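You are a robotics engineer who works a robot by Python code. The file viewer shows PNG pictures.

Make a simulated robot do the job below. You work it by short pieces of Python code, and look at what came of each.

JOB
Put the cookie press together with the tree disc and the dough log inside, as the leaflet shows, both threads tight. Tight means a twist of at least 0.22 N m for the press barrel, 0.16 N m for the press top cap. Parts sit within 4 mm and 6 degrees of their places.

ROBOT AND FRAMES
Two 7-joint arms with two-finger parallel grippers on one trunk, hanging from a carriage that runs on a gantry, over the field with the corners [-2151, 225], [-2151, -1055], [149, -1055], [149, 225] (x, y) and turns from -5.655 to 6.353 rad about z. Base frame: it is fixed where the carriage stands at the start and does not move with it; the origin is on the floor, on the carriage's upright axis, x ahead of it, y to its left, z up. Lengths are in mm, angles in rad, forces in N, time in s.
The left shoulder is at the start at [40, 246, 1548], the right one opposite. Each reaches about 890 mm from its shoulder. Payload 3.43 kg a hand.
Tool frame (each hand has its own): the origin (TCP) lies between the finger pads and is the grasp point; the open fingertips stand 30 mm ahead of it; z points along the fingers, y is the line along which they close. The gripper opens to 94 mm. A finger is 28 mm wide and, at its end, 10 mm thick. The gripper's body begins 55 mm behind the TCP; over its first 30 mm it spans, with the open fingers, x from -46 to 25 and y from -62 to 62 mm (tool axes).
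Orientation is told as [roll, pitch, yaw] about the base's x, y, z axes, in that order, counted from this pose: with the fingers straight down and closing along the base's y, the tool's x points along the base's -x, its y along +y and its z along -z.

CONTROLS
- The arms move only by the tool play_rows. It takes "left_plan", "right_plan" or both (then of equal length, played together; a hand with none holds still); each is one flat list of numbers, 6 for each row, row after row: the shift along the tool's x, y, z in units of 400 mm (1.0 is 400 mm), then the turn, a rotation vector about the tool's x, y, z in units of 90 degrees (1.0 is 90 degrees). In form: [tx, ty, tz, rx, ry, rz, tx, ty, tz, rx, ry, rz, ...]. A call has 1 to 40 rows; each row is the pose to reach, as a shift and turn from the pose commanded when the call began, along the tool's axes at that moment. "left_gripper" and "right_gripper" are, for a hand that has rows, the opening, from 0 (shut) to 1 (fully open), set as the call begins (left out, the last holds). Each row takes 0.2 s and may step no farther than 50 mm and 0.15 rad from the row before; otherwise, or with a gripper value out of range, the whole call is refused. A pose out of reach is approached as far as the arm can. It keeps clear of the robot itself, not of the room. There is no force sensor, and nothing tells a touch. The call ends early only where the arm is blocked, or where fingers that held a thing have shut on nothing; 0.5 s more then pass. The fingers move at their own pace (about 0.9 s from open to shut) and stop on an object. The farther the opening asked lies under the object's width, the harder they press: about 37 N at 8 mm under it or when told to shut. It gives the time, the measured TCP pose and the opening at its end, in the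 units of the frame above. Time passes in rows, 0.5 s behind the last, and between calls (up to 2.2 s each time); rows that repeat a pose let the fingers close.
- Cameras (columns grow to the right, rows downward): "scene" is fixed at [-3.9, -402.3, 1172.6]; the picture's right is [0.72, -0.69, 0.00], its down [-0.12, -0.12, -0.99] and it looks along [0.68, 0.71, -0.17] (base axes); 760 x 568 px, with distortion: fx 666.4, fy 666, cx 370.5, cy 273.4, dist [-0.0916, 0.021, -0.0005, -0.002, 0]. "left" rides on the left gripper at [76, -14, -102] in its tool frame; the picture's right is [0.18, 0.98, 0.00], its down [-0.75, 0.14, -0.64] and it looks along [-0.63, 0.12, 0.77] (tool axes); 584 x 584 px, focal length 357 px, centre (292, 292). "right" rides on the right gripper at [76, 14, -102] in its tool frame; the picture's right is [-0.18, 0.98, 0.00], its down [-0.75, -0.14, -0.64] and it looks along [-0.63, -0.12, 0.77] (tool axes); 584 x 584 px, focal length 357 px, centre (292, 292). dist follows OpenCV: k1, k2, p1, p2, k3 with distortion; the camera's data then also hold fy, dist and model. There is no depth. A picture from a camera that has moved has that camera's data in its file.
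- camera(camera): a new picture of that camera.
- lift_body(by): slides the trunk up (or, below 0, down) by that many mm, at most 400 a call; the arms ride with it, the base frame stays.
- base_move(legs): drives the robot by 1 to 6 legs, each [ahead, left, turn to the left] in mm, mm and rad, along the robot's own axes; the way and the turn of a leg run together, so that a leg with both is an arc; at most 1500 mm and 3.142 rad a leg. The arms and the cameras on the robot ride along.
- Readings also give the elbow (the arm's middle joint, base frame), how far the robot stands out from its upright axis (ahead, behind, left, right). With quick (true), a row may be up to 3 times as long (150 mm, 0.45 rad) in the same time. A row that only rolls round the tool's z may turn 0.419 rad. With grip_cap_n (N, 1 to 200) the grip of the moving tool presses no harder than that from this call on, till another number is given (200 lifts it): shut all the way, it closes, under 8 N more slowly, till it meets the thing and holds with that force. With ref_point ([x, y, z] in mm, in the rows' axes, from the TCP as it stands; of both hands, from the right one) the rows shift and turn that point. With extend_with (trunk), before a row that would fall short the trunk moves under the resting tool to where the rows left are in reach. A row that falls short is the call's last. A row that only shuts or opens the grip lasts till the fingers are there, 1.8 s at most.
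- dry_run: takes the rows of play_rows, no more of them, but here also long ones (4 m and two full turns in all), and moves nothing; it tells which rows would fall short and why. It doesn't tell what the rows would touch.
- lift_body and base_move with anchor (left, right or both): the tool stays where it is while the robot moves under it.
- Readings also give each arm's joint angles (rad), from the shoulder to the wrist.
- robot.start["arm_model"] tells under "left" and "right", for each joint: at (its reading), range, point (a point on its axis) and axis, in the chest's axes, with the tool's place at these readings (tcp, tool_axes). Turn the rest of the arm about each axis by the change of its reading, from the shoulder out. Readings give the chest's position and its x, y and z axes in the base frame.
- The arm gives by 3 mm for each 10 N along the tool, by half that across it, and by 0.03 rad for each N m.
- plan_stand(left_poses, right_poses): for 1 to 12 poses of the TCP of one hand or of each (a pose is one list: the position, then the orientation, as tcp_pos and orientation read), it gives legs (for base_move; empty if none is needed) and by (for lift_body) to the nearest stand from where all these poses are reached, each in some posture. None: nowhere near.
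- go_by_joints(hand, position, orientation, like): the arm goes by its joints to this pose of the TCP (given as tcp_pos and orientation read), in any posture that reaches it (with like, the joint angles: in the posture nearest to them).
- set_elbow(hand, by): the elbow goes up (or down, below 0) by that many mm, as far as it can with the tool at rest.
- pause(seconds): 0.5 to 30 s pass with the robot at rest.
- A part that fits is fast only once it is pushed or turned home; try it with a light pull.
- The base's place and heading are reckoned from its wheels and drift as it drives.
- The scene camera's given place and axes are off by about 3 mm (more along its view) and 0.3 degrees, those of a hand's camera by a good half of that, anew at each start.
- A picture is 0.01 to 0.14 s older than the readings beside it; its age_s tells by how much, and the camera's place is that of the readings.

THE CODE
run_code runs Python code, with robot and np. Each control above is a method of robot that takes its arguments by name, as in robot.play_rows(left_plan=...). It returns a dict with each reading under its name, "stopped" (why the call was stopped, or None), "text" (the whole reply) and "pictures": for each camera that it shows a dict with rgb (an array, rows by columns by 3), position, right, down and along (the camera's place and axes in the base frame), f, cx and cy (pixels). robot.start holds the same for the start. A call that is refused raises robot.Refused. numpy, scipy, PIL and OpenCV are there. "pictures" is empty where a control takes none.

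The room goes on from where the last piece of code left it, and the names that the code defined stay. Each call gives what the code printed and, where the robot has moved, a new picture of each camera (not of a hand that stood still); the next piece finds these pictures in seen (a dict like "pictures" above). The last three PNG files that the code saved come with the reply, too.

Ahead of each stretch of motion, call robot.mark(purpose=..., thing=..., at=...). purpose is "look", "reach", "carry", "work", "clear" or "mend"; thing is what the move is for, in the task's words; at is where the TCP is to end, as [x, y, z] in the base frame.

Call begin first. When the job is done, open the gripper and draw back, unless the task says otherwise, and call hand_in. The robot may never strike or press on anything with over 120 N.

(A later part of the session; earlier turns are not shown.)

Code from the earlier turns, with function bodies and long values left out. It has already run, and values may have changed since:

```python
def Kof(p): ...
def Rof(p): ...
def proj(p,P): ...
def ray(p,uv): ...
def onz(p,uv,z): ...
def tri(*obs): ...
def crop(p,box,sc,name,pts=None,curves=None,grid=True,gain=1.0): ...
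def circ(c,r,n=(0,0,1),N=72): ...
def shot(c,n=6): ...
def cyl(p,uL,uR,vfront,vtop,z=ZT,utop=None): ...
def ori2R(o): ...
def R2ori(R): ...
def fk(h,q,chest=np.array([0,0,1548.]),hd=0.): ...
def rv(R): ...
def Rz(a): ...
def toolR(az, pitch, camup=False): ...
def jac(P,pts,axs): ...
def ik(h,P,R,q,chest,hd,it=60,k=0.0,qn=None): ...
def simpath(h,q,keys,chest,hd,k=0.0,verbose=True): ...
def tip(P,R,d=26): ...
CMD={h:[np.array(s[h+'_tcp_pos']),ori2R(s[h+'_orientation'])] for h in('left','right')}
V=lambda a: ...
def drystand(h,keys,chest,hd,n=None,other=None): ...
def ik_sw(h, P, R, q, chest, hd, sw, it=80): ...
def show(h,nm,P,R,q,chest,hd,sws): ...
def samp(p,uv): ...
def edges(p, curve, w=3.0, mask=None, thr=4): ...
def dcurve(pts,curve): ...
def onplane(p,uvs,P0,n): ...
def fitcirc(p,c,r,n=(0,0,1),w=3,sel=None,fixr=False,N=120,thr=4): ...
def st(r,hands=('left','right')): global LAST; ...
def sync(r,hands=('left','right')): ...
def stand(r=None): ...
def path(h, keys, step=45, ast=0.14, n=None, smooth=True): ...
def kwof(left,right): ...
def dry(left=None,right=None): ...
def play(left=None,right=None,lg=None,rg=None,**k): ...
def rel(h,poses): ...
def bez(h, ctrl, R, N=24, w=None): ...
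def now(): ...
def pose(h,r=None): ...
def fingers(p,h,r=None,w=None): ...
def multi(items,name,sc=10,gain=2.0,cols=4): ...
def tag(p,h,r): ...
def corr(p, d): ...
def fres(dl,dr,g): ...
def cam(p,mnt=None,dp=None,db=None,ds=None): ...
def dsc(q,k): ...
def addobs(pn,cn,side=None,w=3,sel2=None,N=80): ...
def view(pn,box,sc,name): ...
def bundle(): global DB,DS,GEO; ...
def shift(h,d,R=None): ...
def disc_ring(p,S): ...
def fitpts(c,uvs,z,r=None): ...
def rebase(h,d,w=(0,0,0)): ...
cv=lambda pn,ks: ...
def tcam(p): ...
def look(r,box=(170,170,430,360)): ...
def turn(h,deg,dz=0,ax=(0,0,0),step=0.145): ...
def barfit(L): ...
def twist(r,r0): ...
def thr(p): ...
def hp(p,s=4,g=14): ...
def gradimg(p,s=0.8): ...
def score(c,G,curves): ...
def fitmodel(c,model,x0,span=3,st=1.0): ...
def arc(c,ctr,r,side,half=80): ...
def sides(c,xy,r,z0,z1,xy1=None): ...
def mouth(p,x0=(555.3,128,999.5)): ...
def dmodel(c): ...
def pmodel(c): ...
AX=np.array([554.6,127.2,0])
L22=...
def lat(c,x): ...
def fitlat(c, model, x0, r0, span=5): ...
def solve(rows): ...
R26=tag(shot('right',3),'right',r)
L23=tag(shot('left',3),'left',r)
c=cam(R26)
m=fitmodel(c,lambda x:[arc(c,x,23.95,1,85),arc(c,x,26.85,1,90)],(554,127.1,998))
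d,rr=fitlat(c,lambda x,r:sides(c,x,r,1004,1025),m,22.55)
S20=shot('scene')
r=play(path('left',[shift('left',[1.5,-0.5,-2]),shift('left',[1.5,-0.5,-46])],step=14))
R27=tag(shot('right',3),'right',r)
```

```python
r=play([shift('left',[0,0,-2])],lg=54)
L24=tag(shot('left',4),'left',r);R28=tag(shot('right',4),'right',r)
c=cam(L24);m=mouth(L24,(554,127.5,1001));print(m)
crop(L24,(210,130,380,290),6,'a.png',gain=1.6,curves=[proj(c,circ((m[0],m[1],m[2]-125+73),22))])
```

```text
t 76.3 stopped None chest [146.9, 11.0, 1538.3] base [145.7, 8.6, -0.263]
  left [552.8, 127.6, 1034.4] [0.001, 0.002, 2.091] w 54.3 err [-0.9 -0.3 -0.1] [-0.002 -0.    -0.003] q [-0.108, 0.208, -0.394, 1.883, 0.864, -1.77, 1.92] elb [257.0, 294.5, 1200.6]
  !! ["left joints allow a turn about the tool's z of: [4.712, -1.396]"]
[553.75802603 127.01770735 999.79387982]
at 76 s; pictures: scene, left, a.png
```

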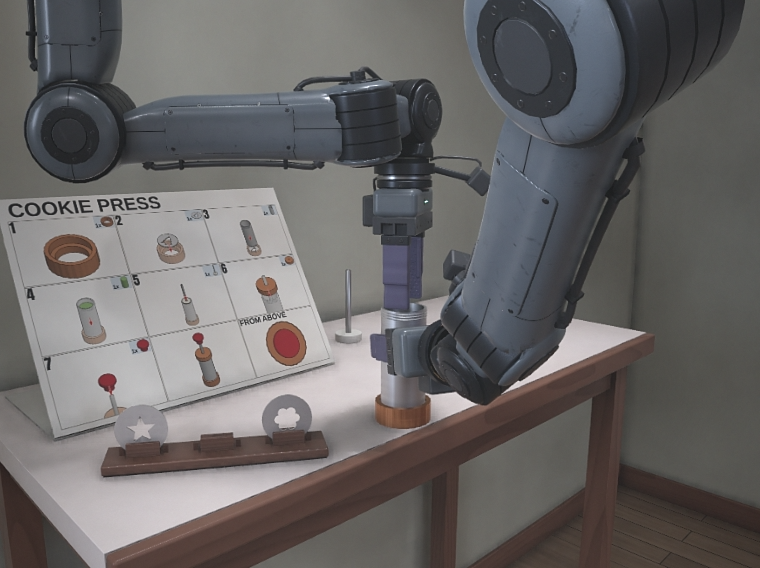

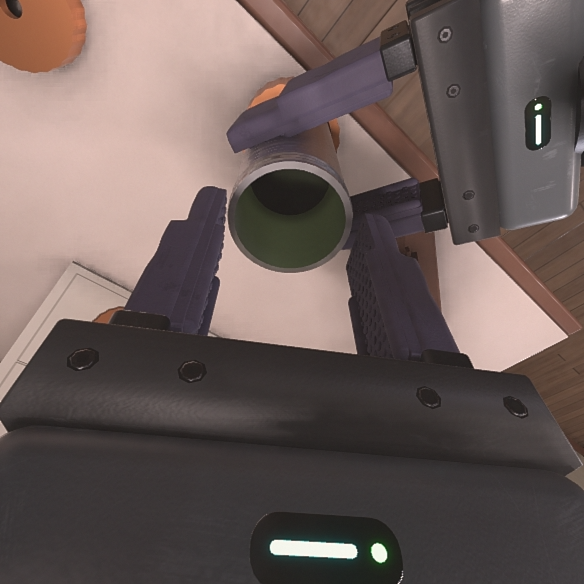

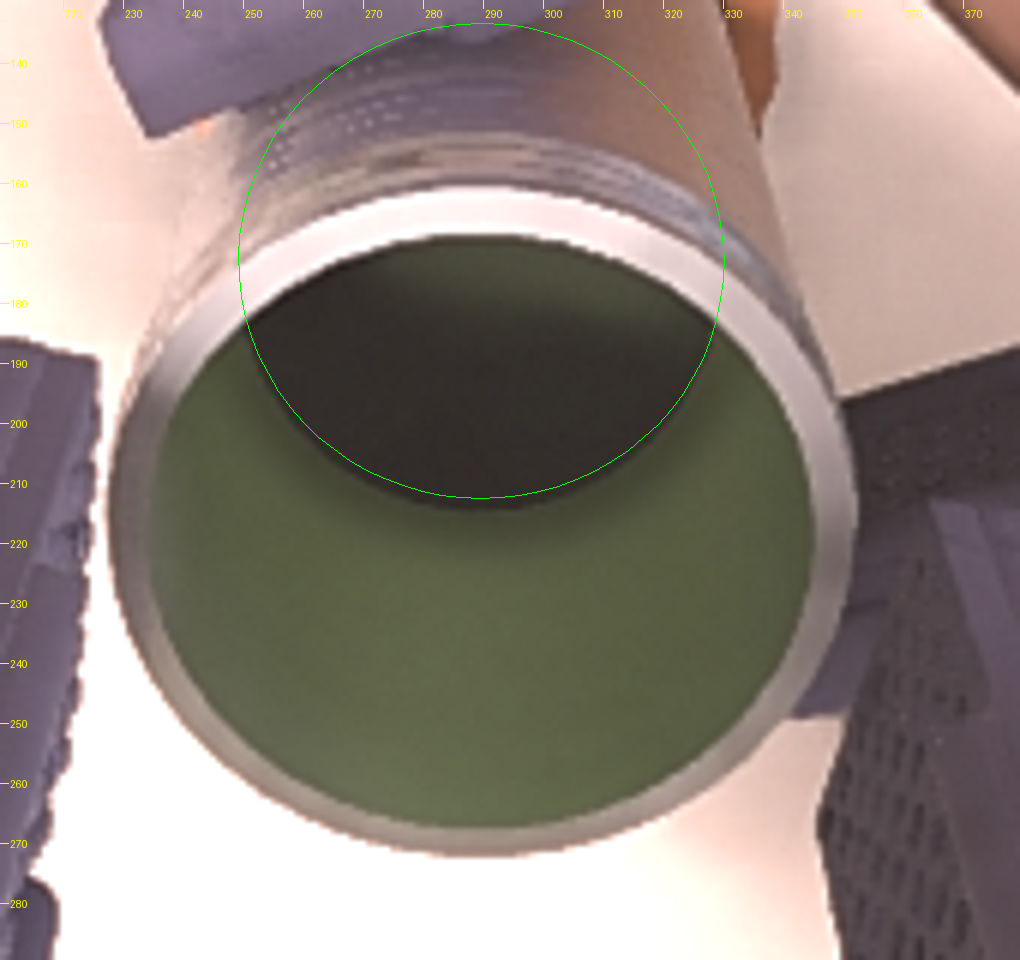

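```python
PL=np.array([744.3,440,985.])
pl=path('left',bez('left',[(570,135,1075),(735,290,1075),PL+[0,0,48]],V(120)),step=42)
ch,hd=stand();o=simpath('left',LAST['left_joint angles'],[('a',PL+[0,0,48],V(120)),('g',PL-[0,0,10],V(120))],ch,hd);print(np.round(o[-1][1]))
if dry(pl+[(PL-[0,0,10],V(120))]):
    robot.mark(purpose='reach',thing='press plunger',at=[744.3,440.,975.])
    r=play(pl,lg=32)
    L25=tag(shot('left'),'left',r);S21=shot('scene');c=cam(L25)
    x=fitmodel(c,lambda x:[circ((x[0],x[1],872.3),x[2])]+sides(c,x,x[3],880,980),(744.3,440,23.3,5),span=5);print(x,L25['R'].T@(np.r_[x[:2],985]-L25['P']))
    crop(L25,(220,80,360,240),7,'a.png',curves=[proj(c,k) for k in[circ((x[0],x[1],872.3),x[2]),circ((x[0],x[1],984),x[3])]+sides(c,x,x[3],880,980)])
```

```text
a          [ 0.41  0.25  0.52  1.1   0.56 -1.58  1.23] err 0.0 0.0 mx 0 marg 0.43 elb [ 423.  295. 1252.] px [224.  92. 346. 128.]
g          [ 0.47  0.23  0.61  0.89  0.49 -1.38  1.23] err 0.0 0.0 mx 0 marg 0.63 elb [ 438.  287. 1259.] px [238.  85. 346. 164.]
[[ 230.  168. 1538.]
 [ 249.  238. 1538.]
 [ 298.  249. 1450.]
 [ 438.  287. 1259.]
 [ 694.  382. 1180.]
 [ 744.  440. 1165.]
 [ 744.  440. 1110.]]
dry 12 0 every row is in reach
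t 79.1 stopped None chest [147.0, 10.9, 1538.3] base [145.7, 8.6, -0.263]
  left [746.1, 439.3, 1032.0] [0.008, -0.003, 2.088] w 31.2 err [ 1.8 -0.7 -1. ] [-0.001  0.008 -0.006] q [0.417, 0.258, 0.511, 1.084, 0.56, -1.578, 1.222] elb [425.2, 294.4, 1253.4]
  !! ["left joints allow a turn about the tool's z of: [6.283, -3.84]"]
[742.40196877 437.84936983  23.4454504    4.66430846] [-0.4265994   3.55548059 47.03143984]
at 79 s; pictures: scene, left, a.png
```

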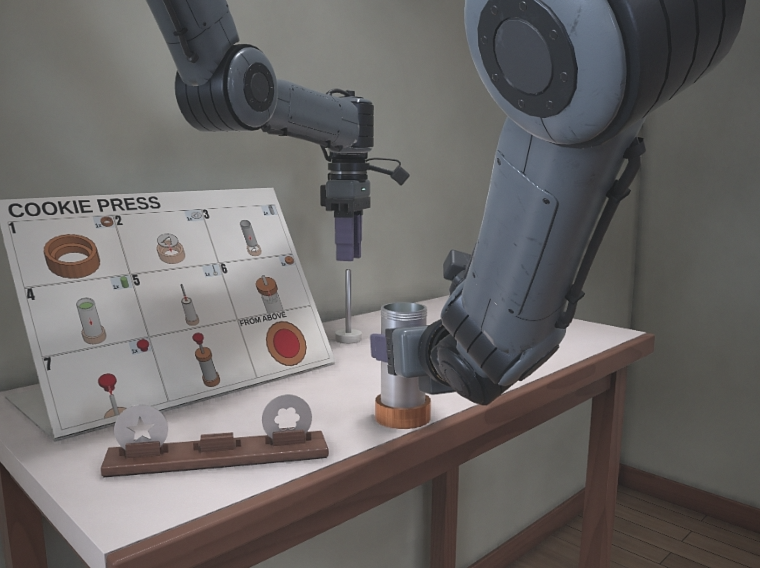

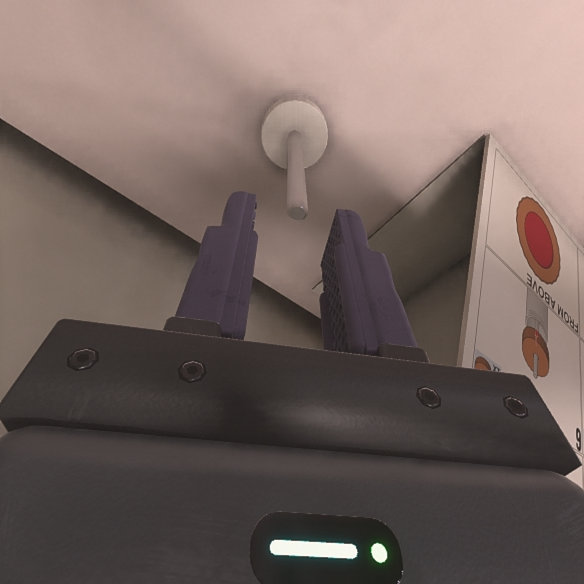

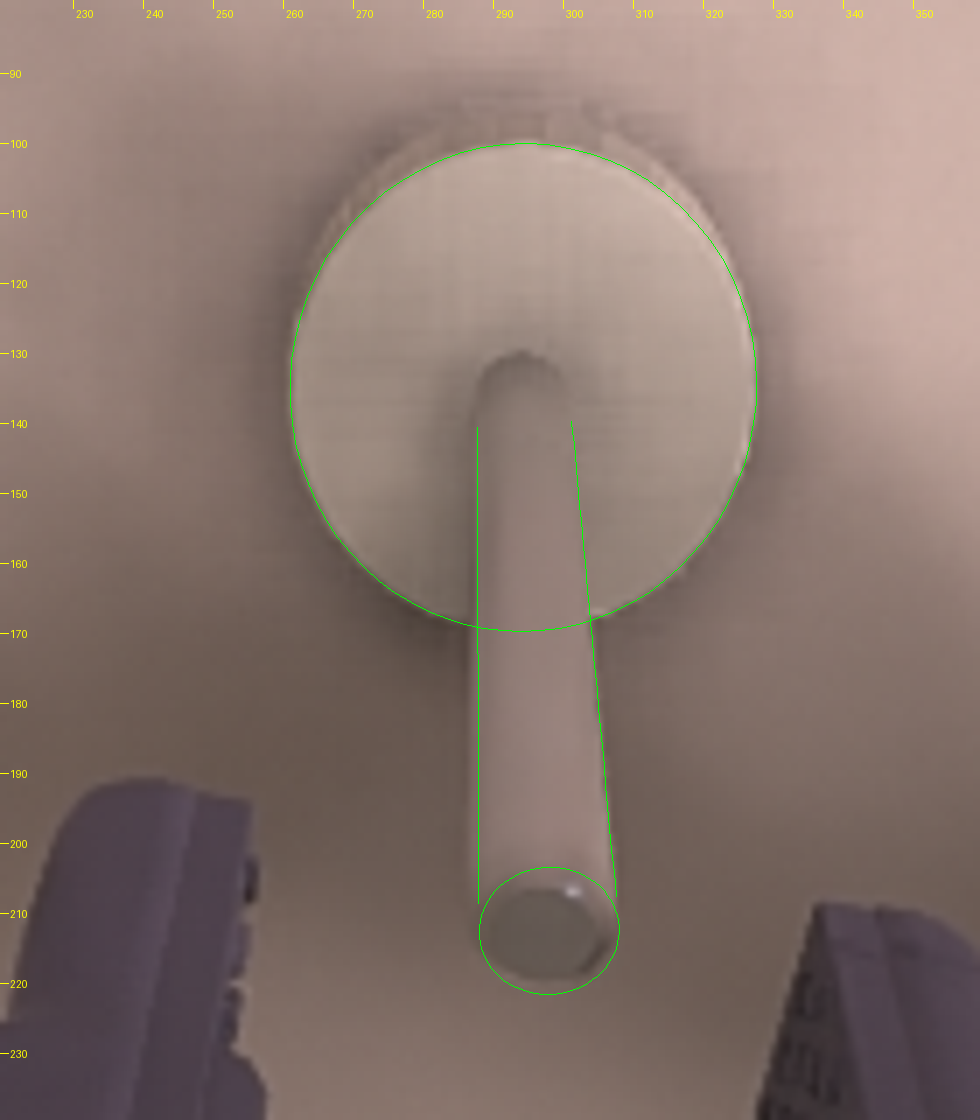

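```python
r=play(path('left',[((742.2,438.3,976.5),V(120))],step=18))
def plfit(L,x0):
    c=cam(L);x=fitmodel(c,lambda x:[arc(c,(x[0],x[1],872.3),23.3,1,70)]+sides(c,x,4.9,880,980),x0,span=4);t=L['R'].T@(np.r_[x[:2],965]-L['P']);print(x,t);return t
L26=tag(shot('left',4),'left',r);t=plfit(L26,(742.5,438))
if abs(t[0])<4 and abs(t[1])<3:
    r=play([shift('left',0.6*CMD['left'][1]@np.array([t[0],t[1],0]))],lg=0,grip_cap_n=16)
    L27=tag(shot('left',4),'left',r);crop(L27,(220,80,370,330),5,'a.png',gain=1.3)
```

```text
t 80.5 stopped None chest [146.9, 10.9, 1538.3] base [145.7, 8.6, -0.263]
  left [742.1, 436.1, 976.8] [0.008, -0.002, 2.089] w 31.2 err [-0.1 -2.2  0.3] [-0.002  0.008 -0.005] q [0.464, 0.229, 0.602, 0.897, 0.501, -1.389, 1.223] elb [434.5, 283.6, 1260.3]
  !! ["left joints allow a turn about the tool's z of: [6.283, -3.665]"]
[741.72058138 437.77695033] [-1.62111461 -0.595432   11.79887999]
t 81.6 stopped None chest [146.9, 10.9, 1538.3] base [145.7, 8.6, -0.263]
  left [744.4, 438.7, 977.5] [-0.002, -0.005, 2.088] w 14.8 err [ 2.4 -0.6  1. ] [ 0.005  0.001 -0.006] q [0.463, 0.229, 0.604, 0.899, 0.501, -1.382, 1.222] elb [433.7, 286.4, 1256.9]
  !! ["left joints allow a turn about the tool's z of: [6.283, -3.665]"]
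at 82 s; pictures: scene, left, a.png
```

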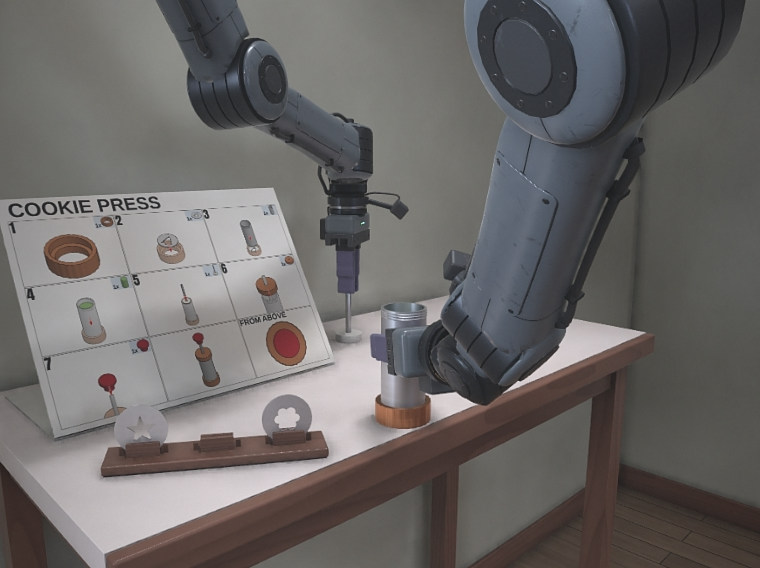

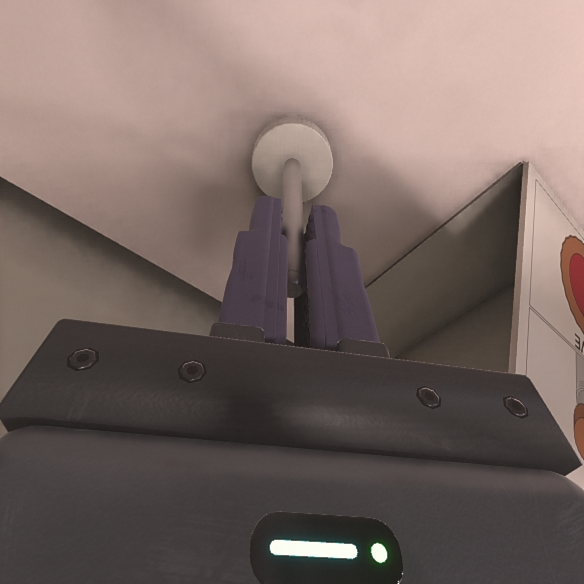

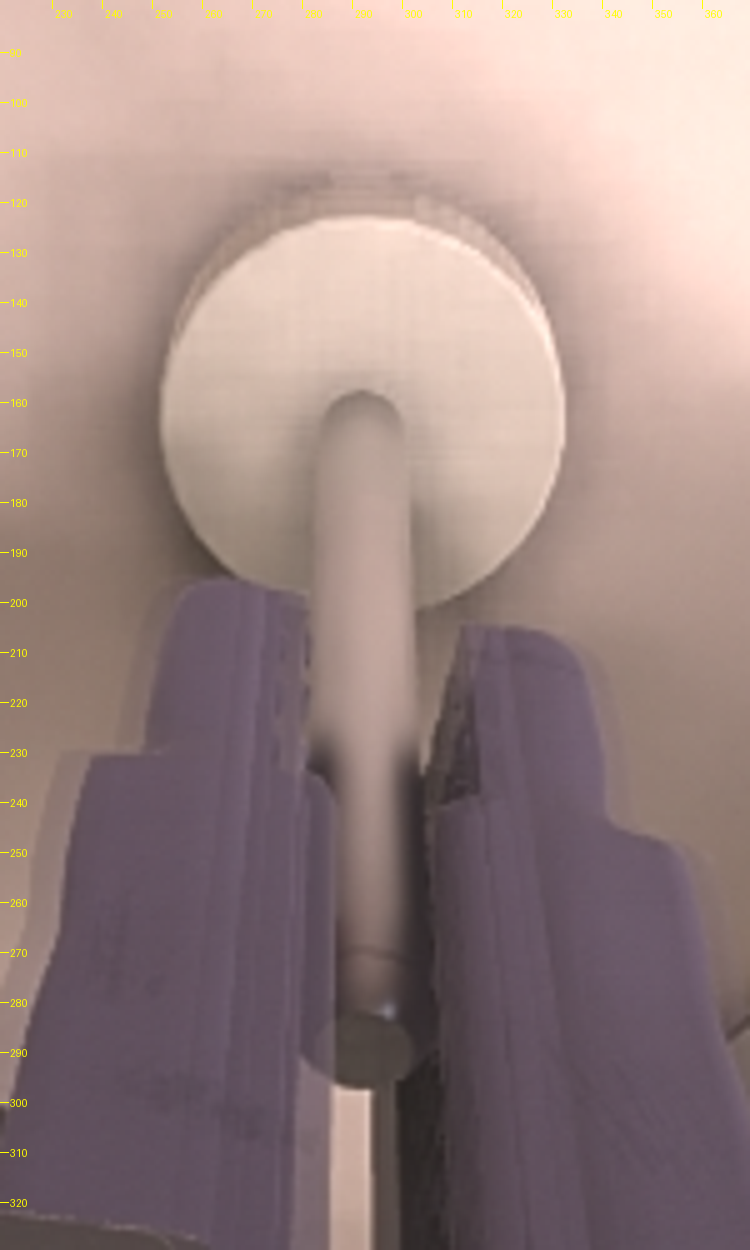

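```python
L27=tag(shot('left',4),'left',r)
p0=CMD['left'][0]
for yw in(120,105,90):
    pl=path('left',bez('left',[(p0[0],p0[1],1100),(725,300,1140),(600,170,1138),(553.6,127.4,1127)],V(yw)),step=38)
    if dry(pl):break
print(np.round([np.r_[p,np.linalg.norm((p-AX)[:2]),p[2]-120] for p,_ in pl]))
simpath('left',LAST['left_joint angles'],[('a',)+k for k in pl[-4:]],ch,hd)
crop(L27,(220,80,370,330),4,'a.png',gain=1.3)
```

```text
dry 13 0 every row is in reach
[[ 742.  438.  995.  363.  875.]
 [ 740.  428. 1030.  353.  910.]
 [ 734.  407. 1061.  332.  941.]
 [ 725.  379. 1084.  305.  964.]
 [ 713.  349. 1101.  272.  981.]
 [ 698.  317. 1113.  238.  993.]
 [ 680.  286. 1122.  202. 1002.]
 [ 661.  255. 1128.  166. 1008.]
 [ 639.  224. 1131.  129. 1011.]
 [ 617.  195. 1133.   92. 1013.]
 [ 593.  167. 1132.   55. 1012.]
 [ 567.  140. 1129.   18. 1009.]
 [ 554.  127. 1127.    1. 1007.]]
a          [ 0.03  0.33 -0.21  1.98  0.76 -2.01  1.88] err 10.2 0.05 mx 10 marg 0.0 elb [ 316.  328. 1217.] px [125. 120. 400.  38.]
a          [-0.01  0.3  -0.26  2.05  0.67 -2.01  2.02] err 7.8 0.04 mx 8 marg 0.0 elb [ 300.  322. 1212.] px [114. 124. 403.  33.]
a          [-0.05  0.3  -0.34  2.1   0.62 -2.01  2.15] err 4.9 0.03 mx 5 marg 0.0 elb [ 287.  321. 1210.] px [102. 125. 404.  29.]
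a          [-0.06  0.3  -0.38  2.12  0.61 -2.01  2.21] err 2.7 0.01 mx 3 marg 0.0 elb [ 281.  321. 1210.] px [ 97. 126. 404.  29.]
at 82 s; pictures: scene, a.png
```

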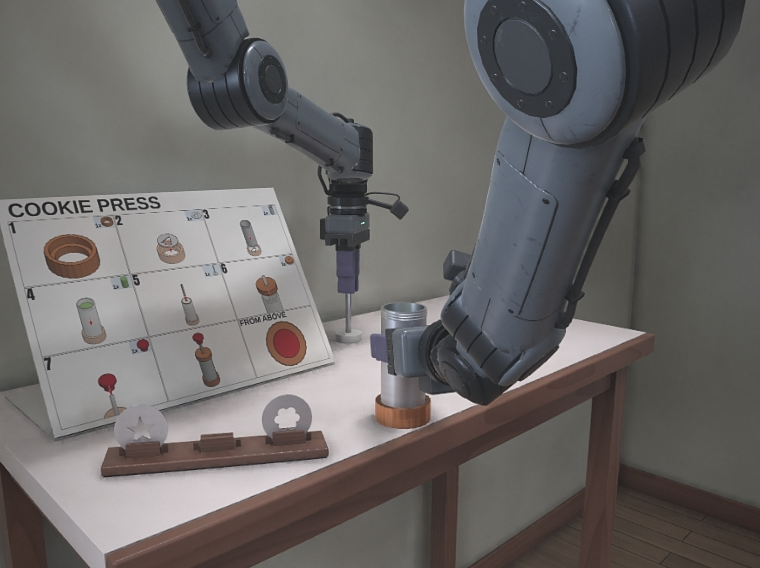

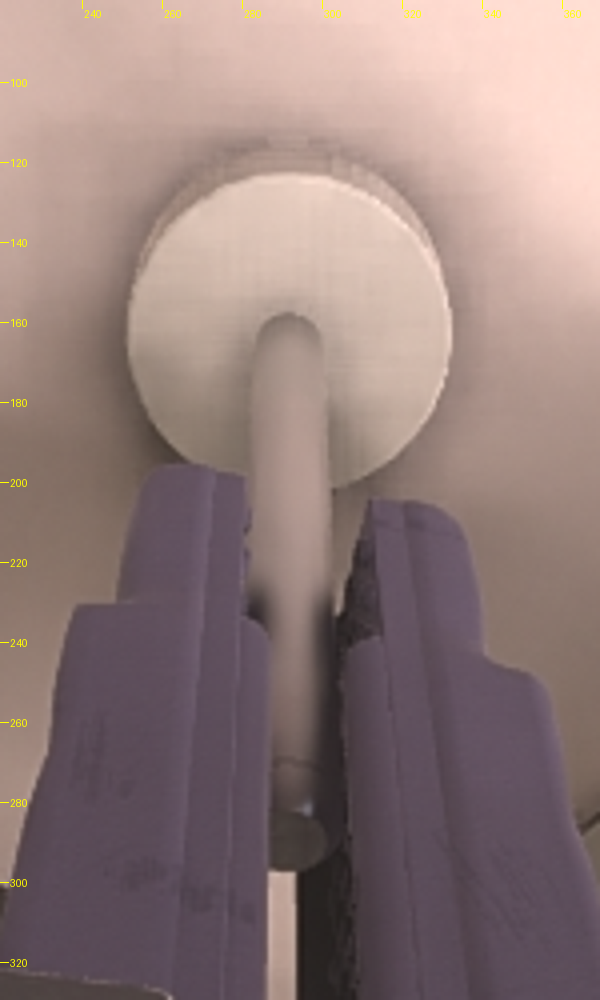

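```python
pl=path('left',bez('left',[(p0[0],p0[1],1100),(725,300,1140),(600,170,1138),(553.6,127.4,1126)],V(100)),step=38)
def plcheck(r,zb):
    L=tag(shot('left',4),'left',r);Rr=tag(shot('right',4),'right',r);S=shot('scene',4);c=cam(Rr)
    m=fitmodel(c,lambda x:[arc(c,x,23.95,1,85),arc(c,x,26.85,1,90)],(554,127.1,998))
    md=lambda x:[arc(c,x,23.2,1,75),arc(c,(x[0],x[1],x[2]+12),23.2,1,75)]+sides(c,x,23.3,x[2]+1,x[2]+11)
    G=gradimg(c);xs=[fitmodel(c,md,(554,127.2,z),span=3) for z in(zb-1.5,zb,zb+1.5)];x=max(xs,key=lambda x:score(c,G,md(x)));print('mouth',m,'plunger',x,'off',x-m)
    crop(Rr,(130,0,400,220),5,'a.png',curves=[proj(c,k) for k in md(x)]);crop(L,(225,95,355,215),7,'b.png');crop(S,(365,260,445,330),10,'c.png')
    return L,Rr,S,x-m
if dry(pl):
    robot.mark(purpose='carry',thing='press plunger',at=[554.,127.3,1065.])
    r=play(pl);L28,R29,S22,off=plcheck(r,r['left_tcp_pos'][2]-120)
```

```text
dry 13 0 every row is in reach
t 85.0 stopped None chest [146.9, 11.0, 1538.4] base [145.7, 8.6, -0.263]
  left [552.9, 127.1, 1129.3] [0.004, 0.003, 1.742] w 9.0 err [-0.7 -0.3  3.3] [-0.004  0.003 -0.003] q [-0.141, 0.038, -0.108, 2.14, 0.059, -1.998, 2.063] elb [235.3, 252.8, 1197.4]
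  !! ["left joints allow a turn about the tool's z of: [1.745, -1.047]"]
mouth [554.04247959 127.07876296 997.95504326] plunger [ 552.68078164  125.51705843 1013.34063102] off [-1.36169795 -1.56170452 15.38558775]
at 85 s; pictures: scene, left, a.png, b.png, c.png
```

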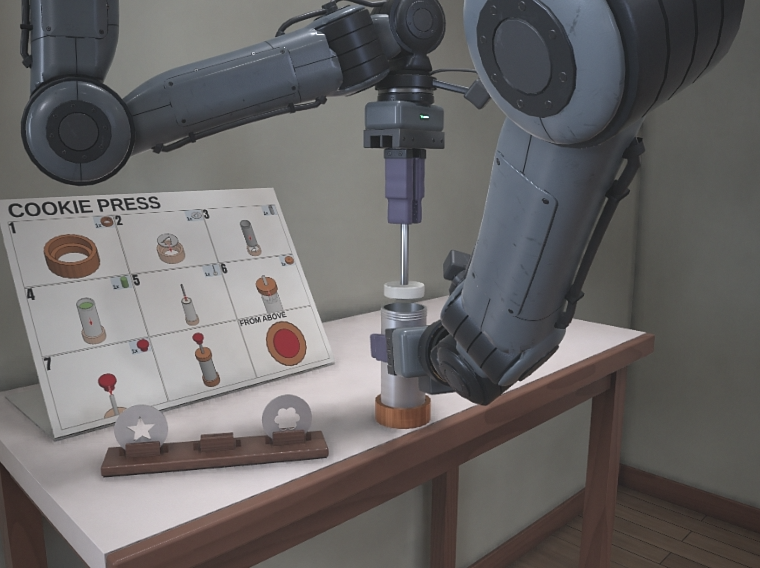

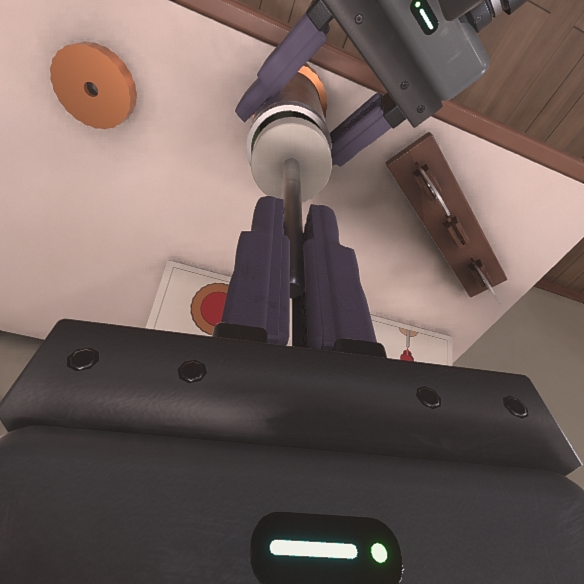

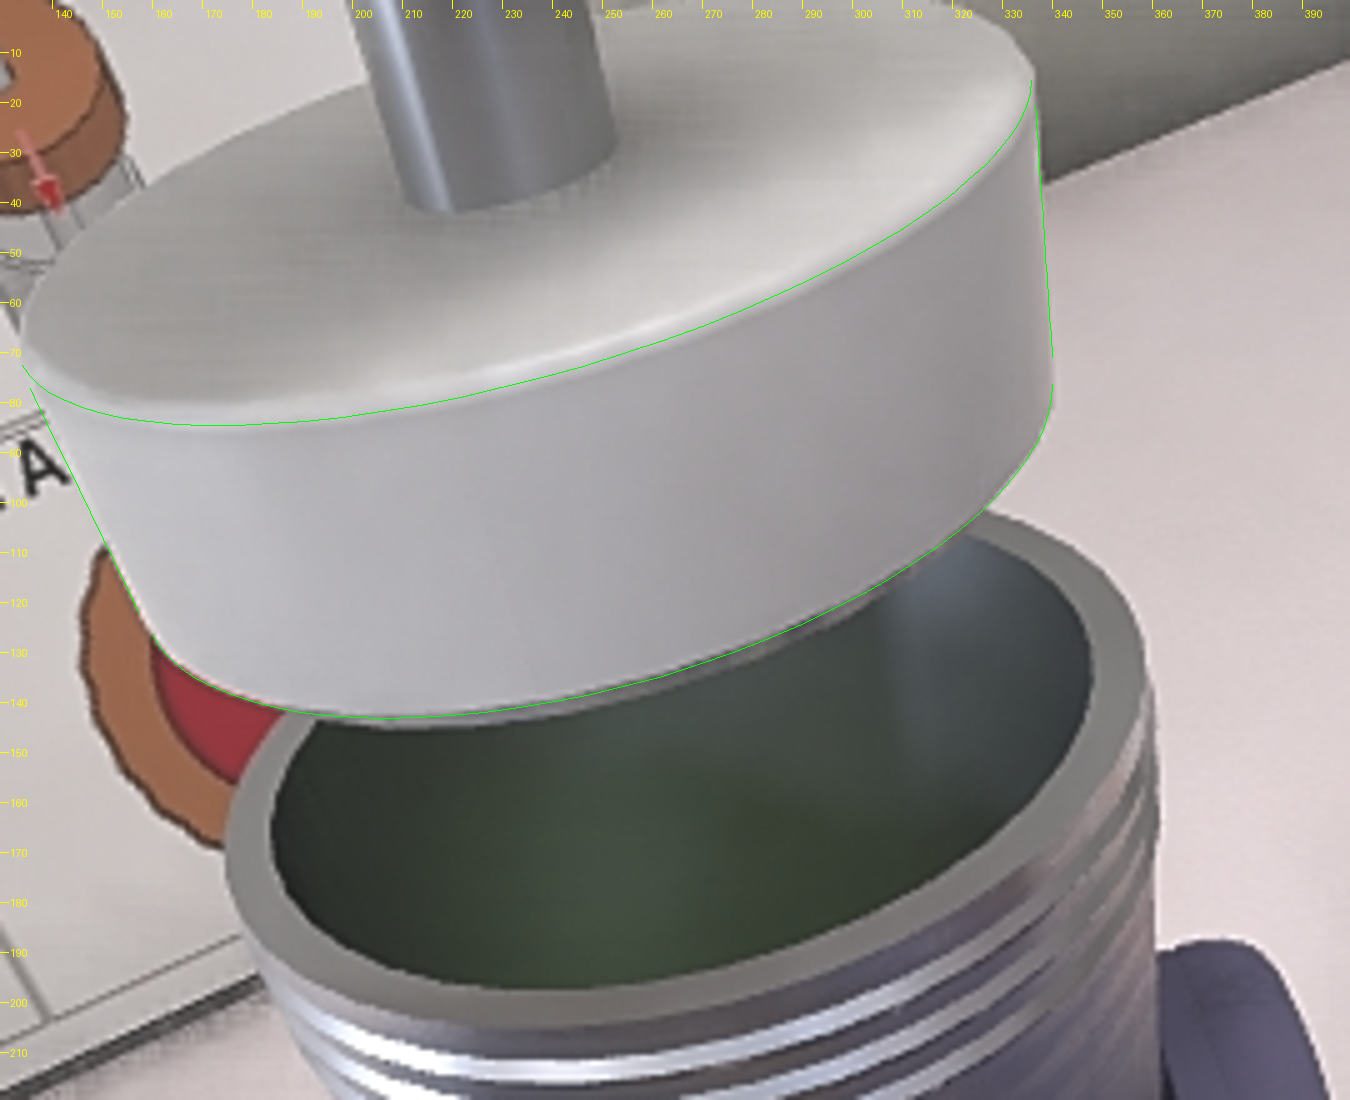

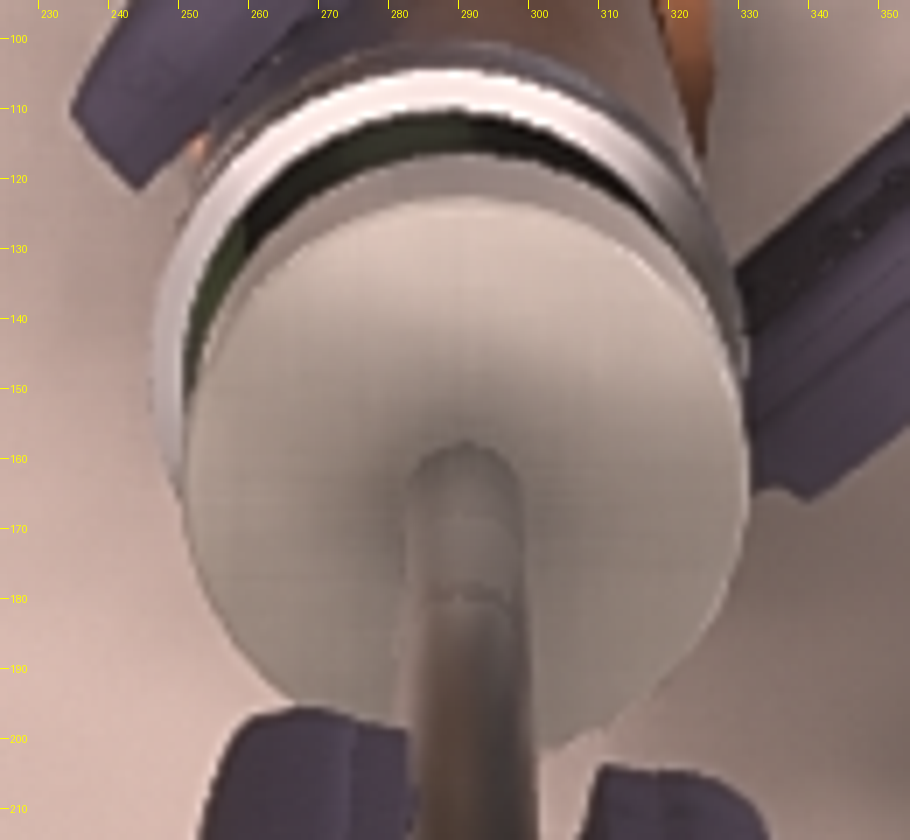

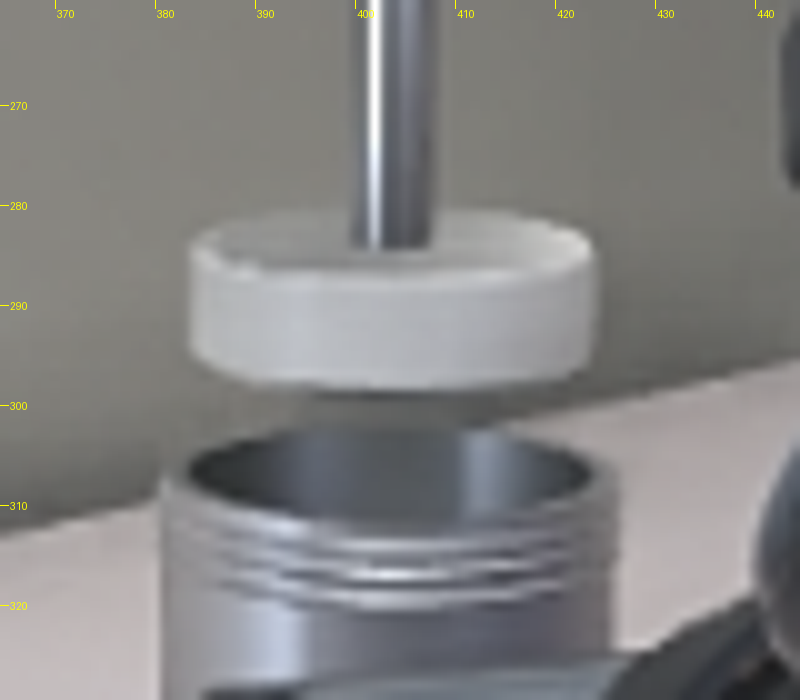

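```python
r=play([shift('left',[0.5,0.6,-5]),shift('left',[0.6,0.7,-8])]);L29,R30,S23,off=plcheck(r,r['left_tcp_pos'][2]-117)
c=cam(L29);mL=fitmodel(c,lambda x:[arc(c,x,23.95,1,85),arc(c,x,26.85,1,90)],(554,127.3,999))
xL=fitmodel(c,lambda x:[arc(c,(x[0],x[1],mL[2]+off[2]+12),x[2],1,130)],(554,127.3,23.3));print('left cam',mL,xL,xL[:2]-mL[:2])
```

```text
t 85.7 stopped None chest [146.9, 10.9, 1538.4] base [145.7, 8.6, -0.263]
  left [553.1, 128.2, 1118.1] [0.007, 0.0, 1.744] w 9.0 err [-1.1  0.1  0.1] [-0.001  0.007 -0.001] q [-0.152, 0.037, -0.105, 2.124, 0.063, -1.972, 2.058] elb [231.5, 253.4, 1197.1]
  !! ["left joints allow a turn about the tool's z of: [1.745, -1.047]"]
mouth [554.06766317 127.14503423 997.96858201] plunger [ 552.39276201  126.70015273 1004.51424499] off [-1.67490116 -0.4448815   6.54566297]
left cam [ 553.96311525  126.94092795 1000.61691572] [553.97173631 124.6949288   23.72234461] [ 0.00862106 -2.24599916]
at 86 s; pictures: scene, left, a.png, b.png, c.png
```

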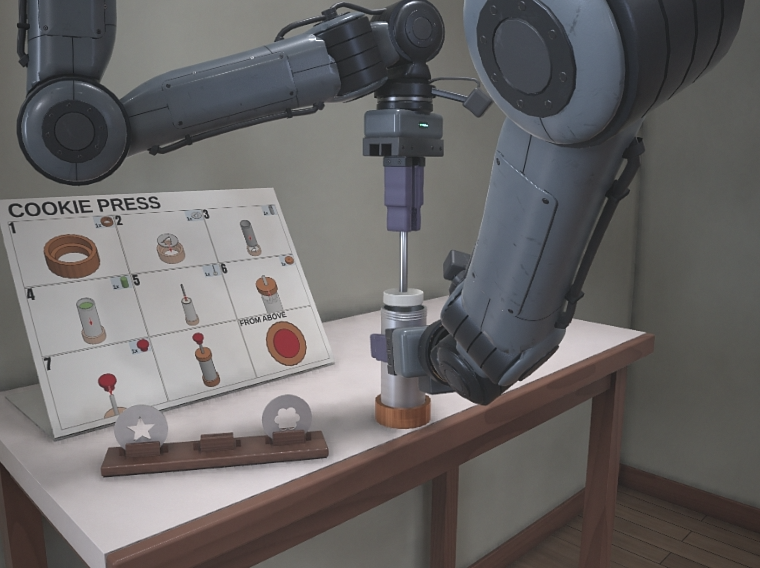

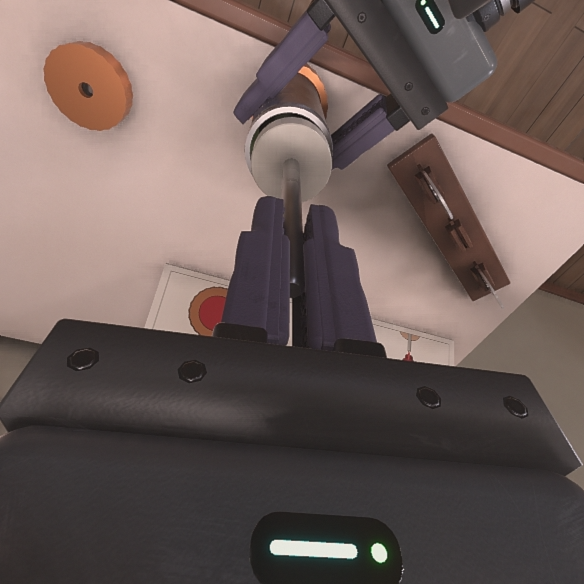

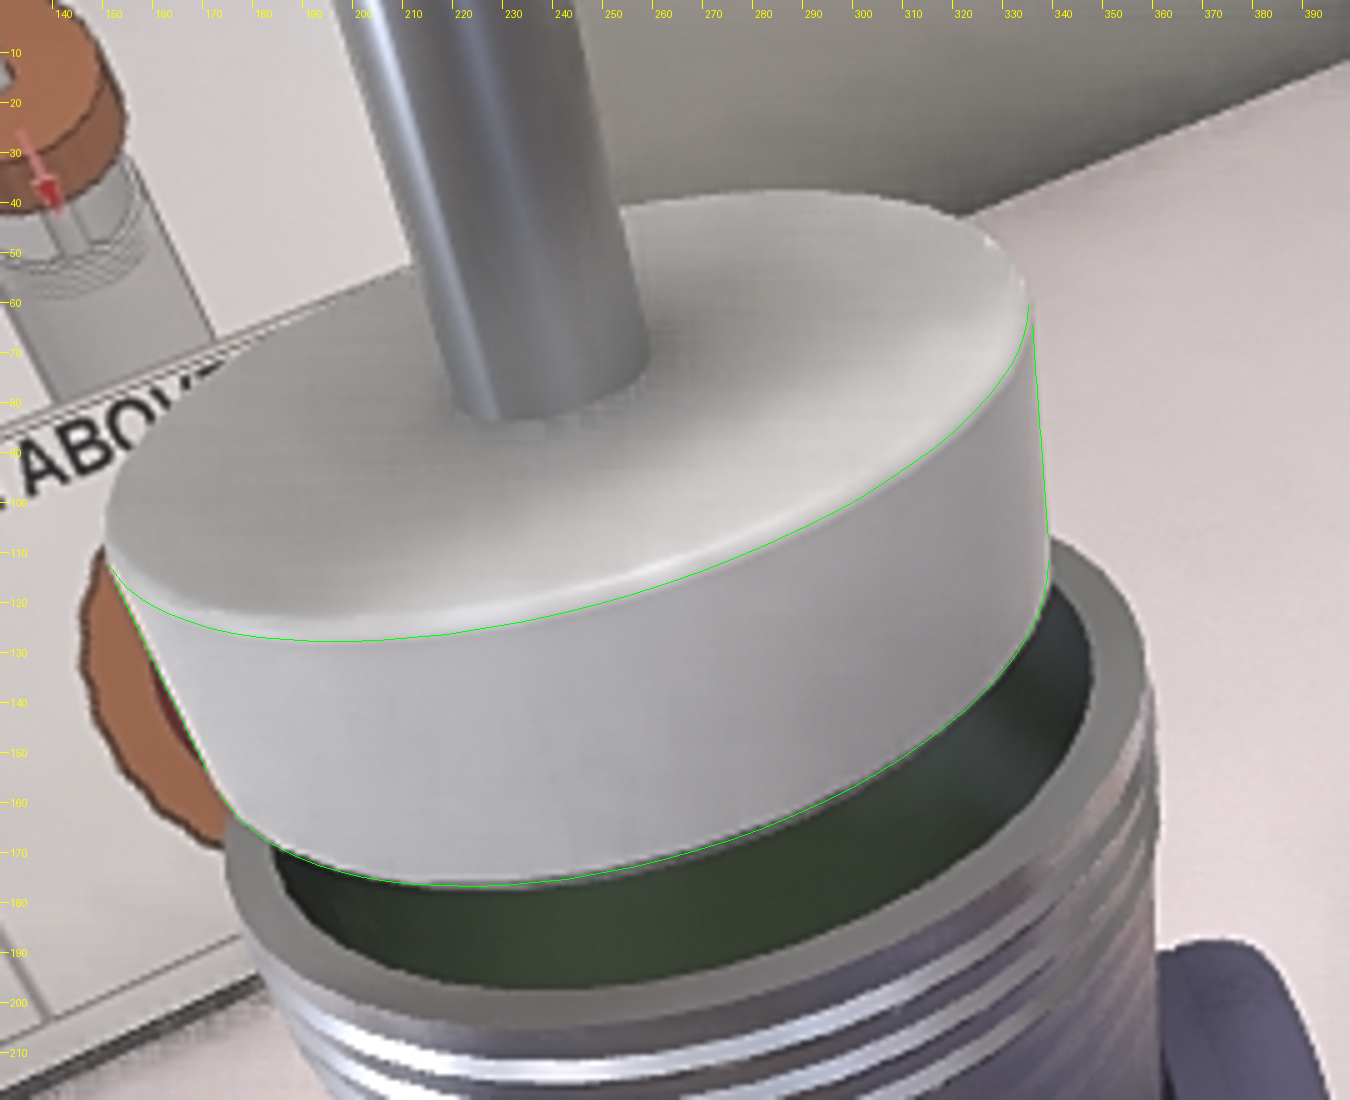

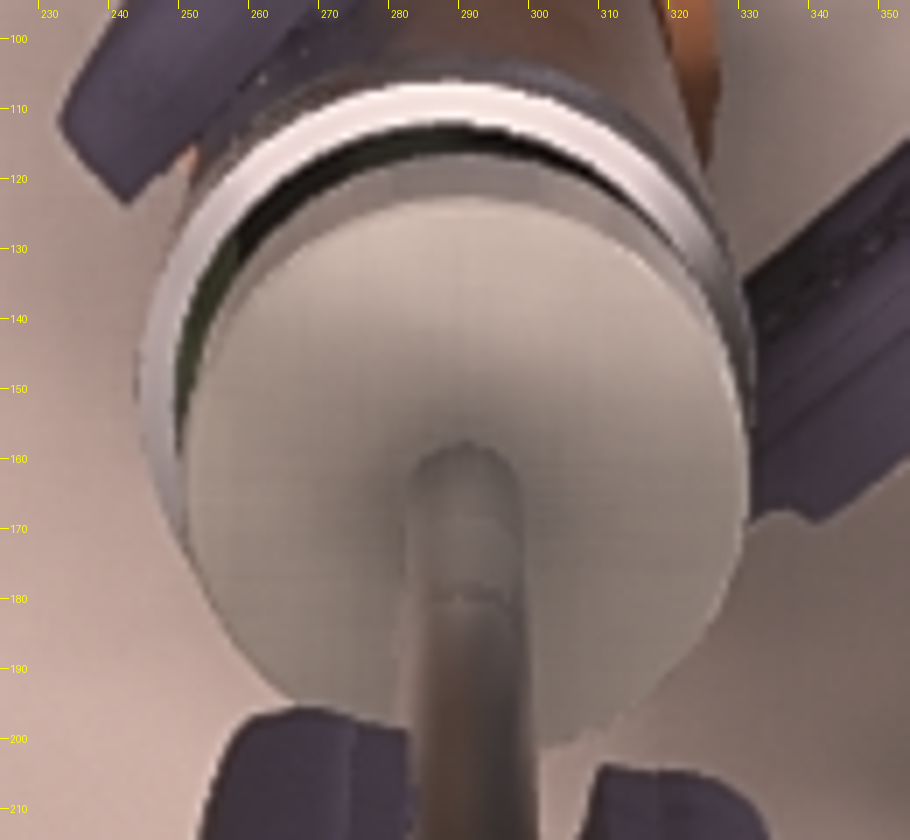

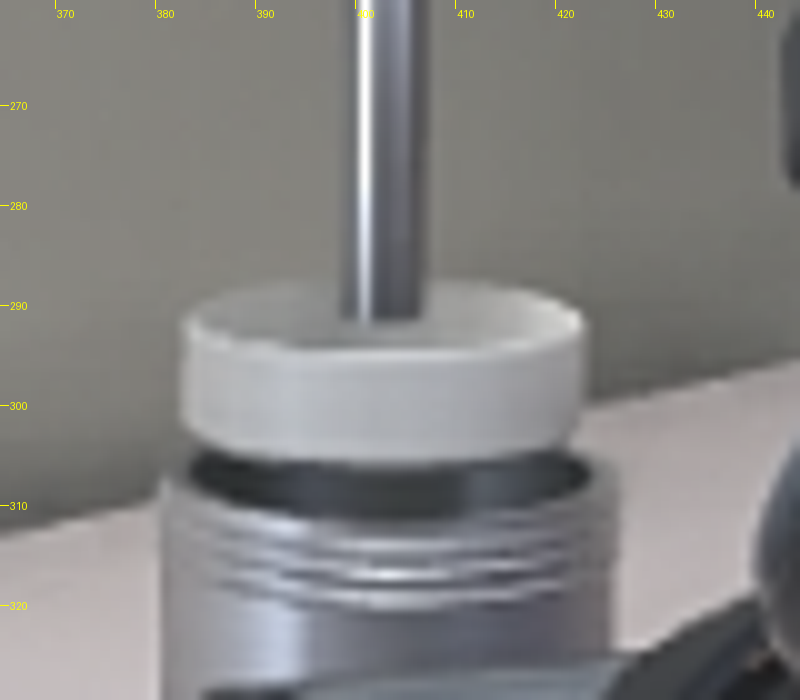

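```python
r=play([shift('left',[1.2,0.4,-2]),shift('left',[1.2,0.4,-5]),shift('left',[1.2,0.4,-9]),shift('left',[1.2,0.4,-12])])
R31=tag(shot('right',3),'right',r);crop(R31,(130,0,400,220),5,'a.png')
```

```text
t 87.0 stopped None chest [146.9, 10.9, 1538.4] base [145.7, 8.6, -0.263]
  left [553.5, 129.0, 1107.9] [0.005, 0.0, 1.744] w 9.0 err [-1.9  0.5  1.9] [-0.001  0.005 -0.001] q [-0.162, 0.037, -0.103, 2.096, 0.066, -1.934, 2.051] elb [228.2, 252.8, 1199.0]
  !! ["left joints allow a turn about the tool's z of: [1.745, -1.222]"]
at 87 s; pictures: scene, left, a.png
```

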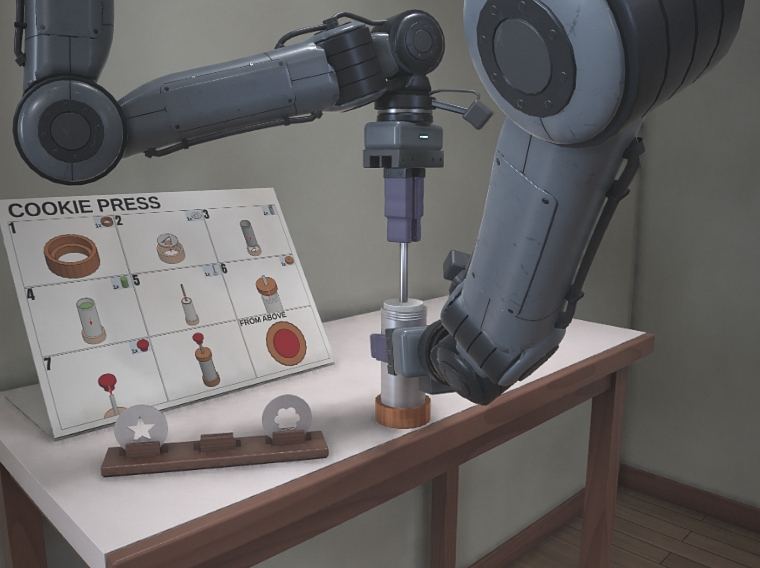

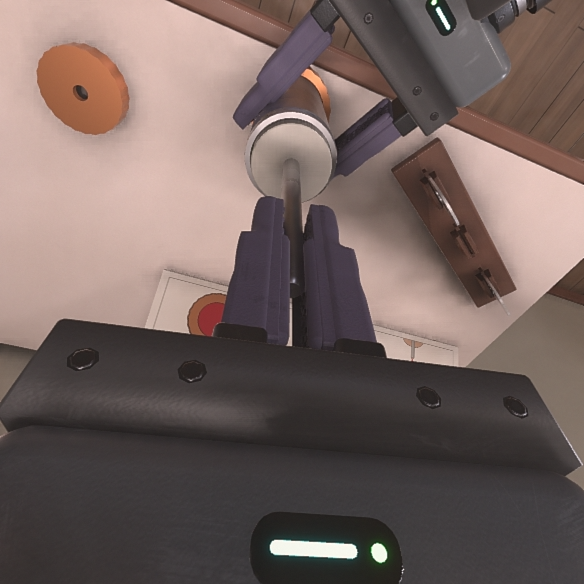

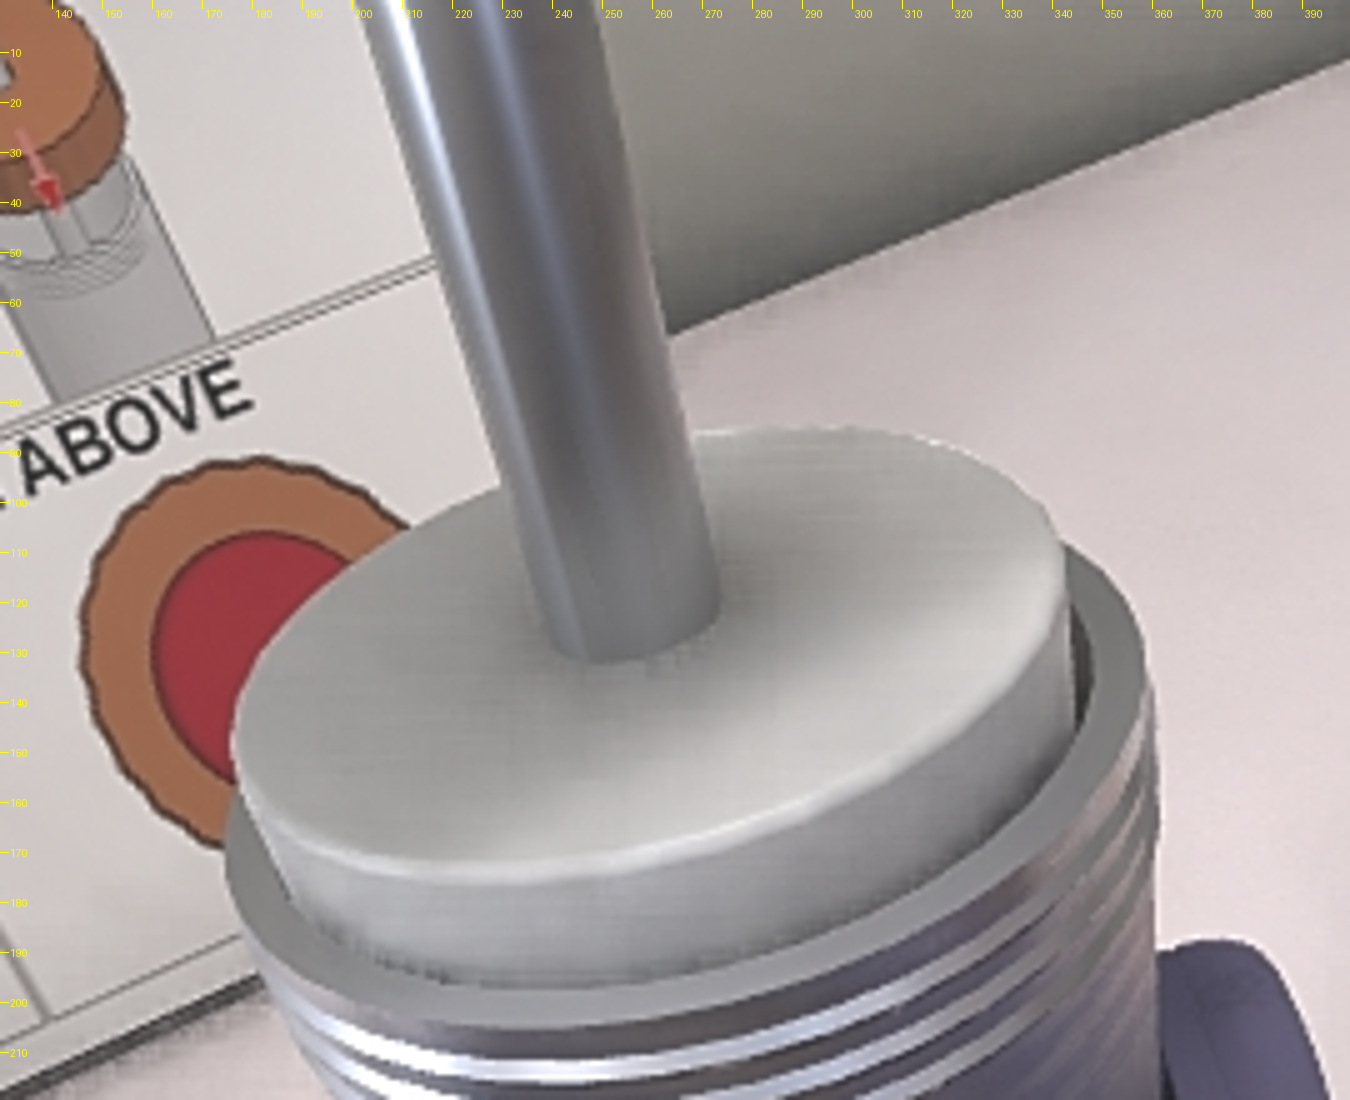

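```python
r=play(path('left',[shift('left',[0.3,-0.3,-45])],step=13))
S24=shot('scene');L30=tag(shot('left',4),'left',r)
r=play([shift('left',[0,0,0])],lg=40)
S25=shot('scene');L31=tag(shot('left',4),'left',r)
multi([(L30,(225,110,355,310)),(L31,(225,110,355,310))],'a.png',sc=5,gain=1.5)
```

```text
t 88.3 stopped None chest [147.0, 11.0, 1538.7] base [145.7, 8.6, -0.263]
  left [554.7, 129.8, 1063.6] [0.005, 0.0, 1.744] w 9.0 err [-1.   1.6  2.6] [-0.001  0.005 -0.001] q [-0.188, 0.035, -0.103, 1.998, 0.077, -1.812, 2.039] elb [215.3, 256.0, 1200.5]
  !! ["left joints allow a turn about the tool's z of: [2.094, -1.571]"]
t 89.2 stopped None chest [146.9, 11.0, 1538.3] base [145.7, 8.6, -0.263]
  left [555.2, 129.1, 1060.7] [0.007, 0.0, 1.744] w 40.4 err [-0.5  0.9 -0.3] [-0.001  0.007 -0.001] q [-0.188, 0.035, -0.103, 1.991, 0.077, -1.805, 2.039] elb [218.6, 254.5, 1197.1]
  !! ["left joints allow a turn about the tool's z of: [2.094, -1.571]"]
at 89 s; pictures: scene, left, a.png
```

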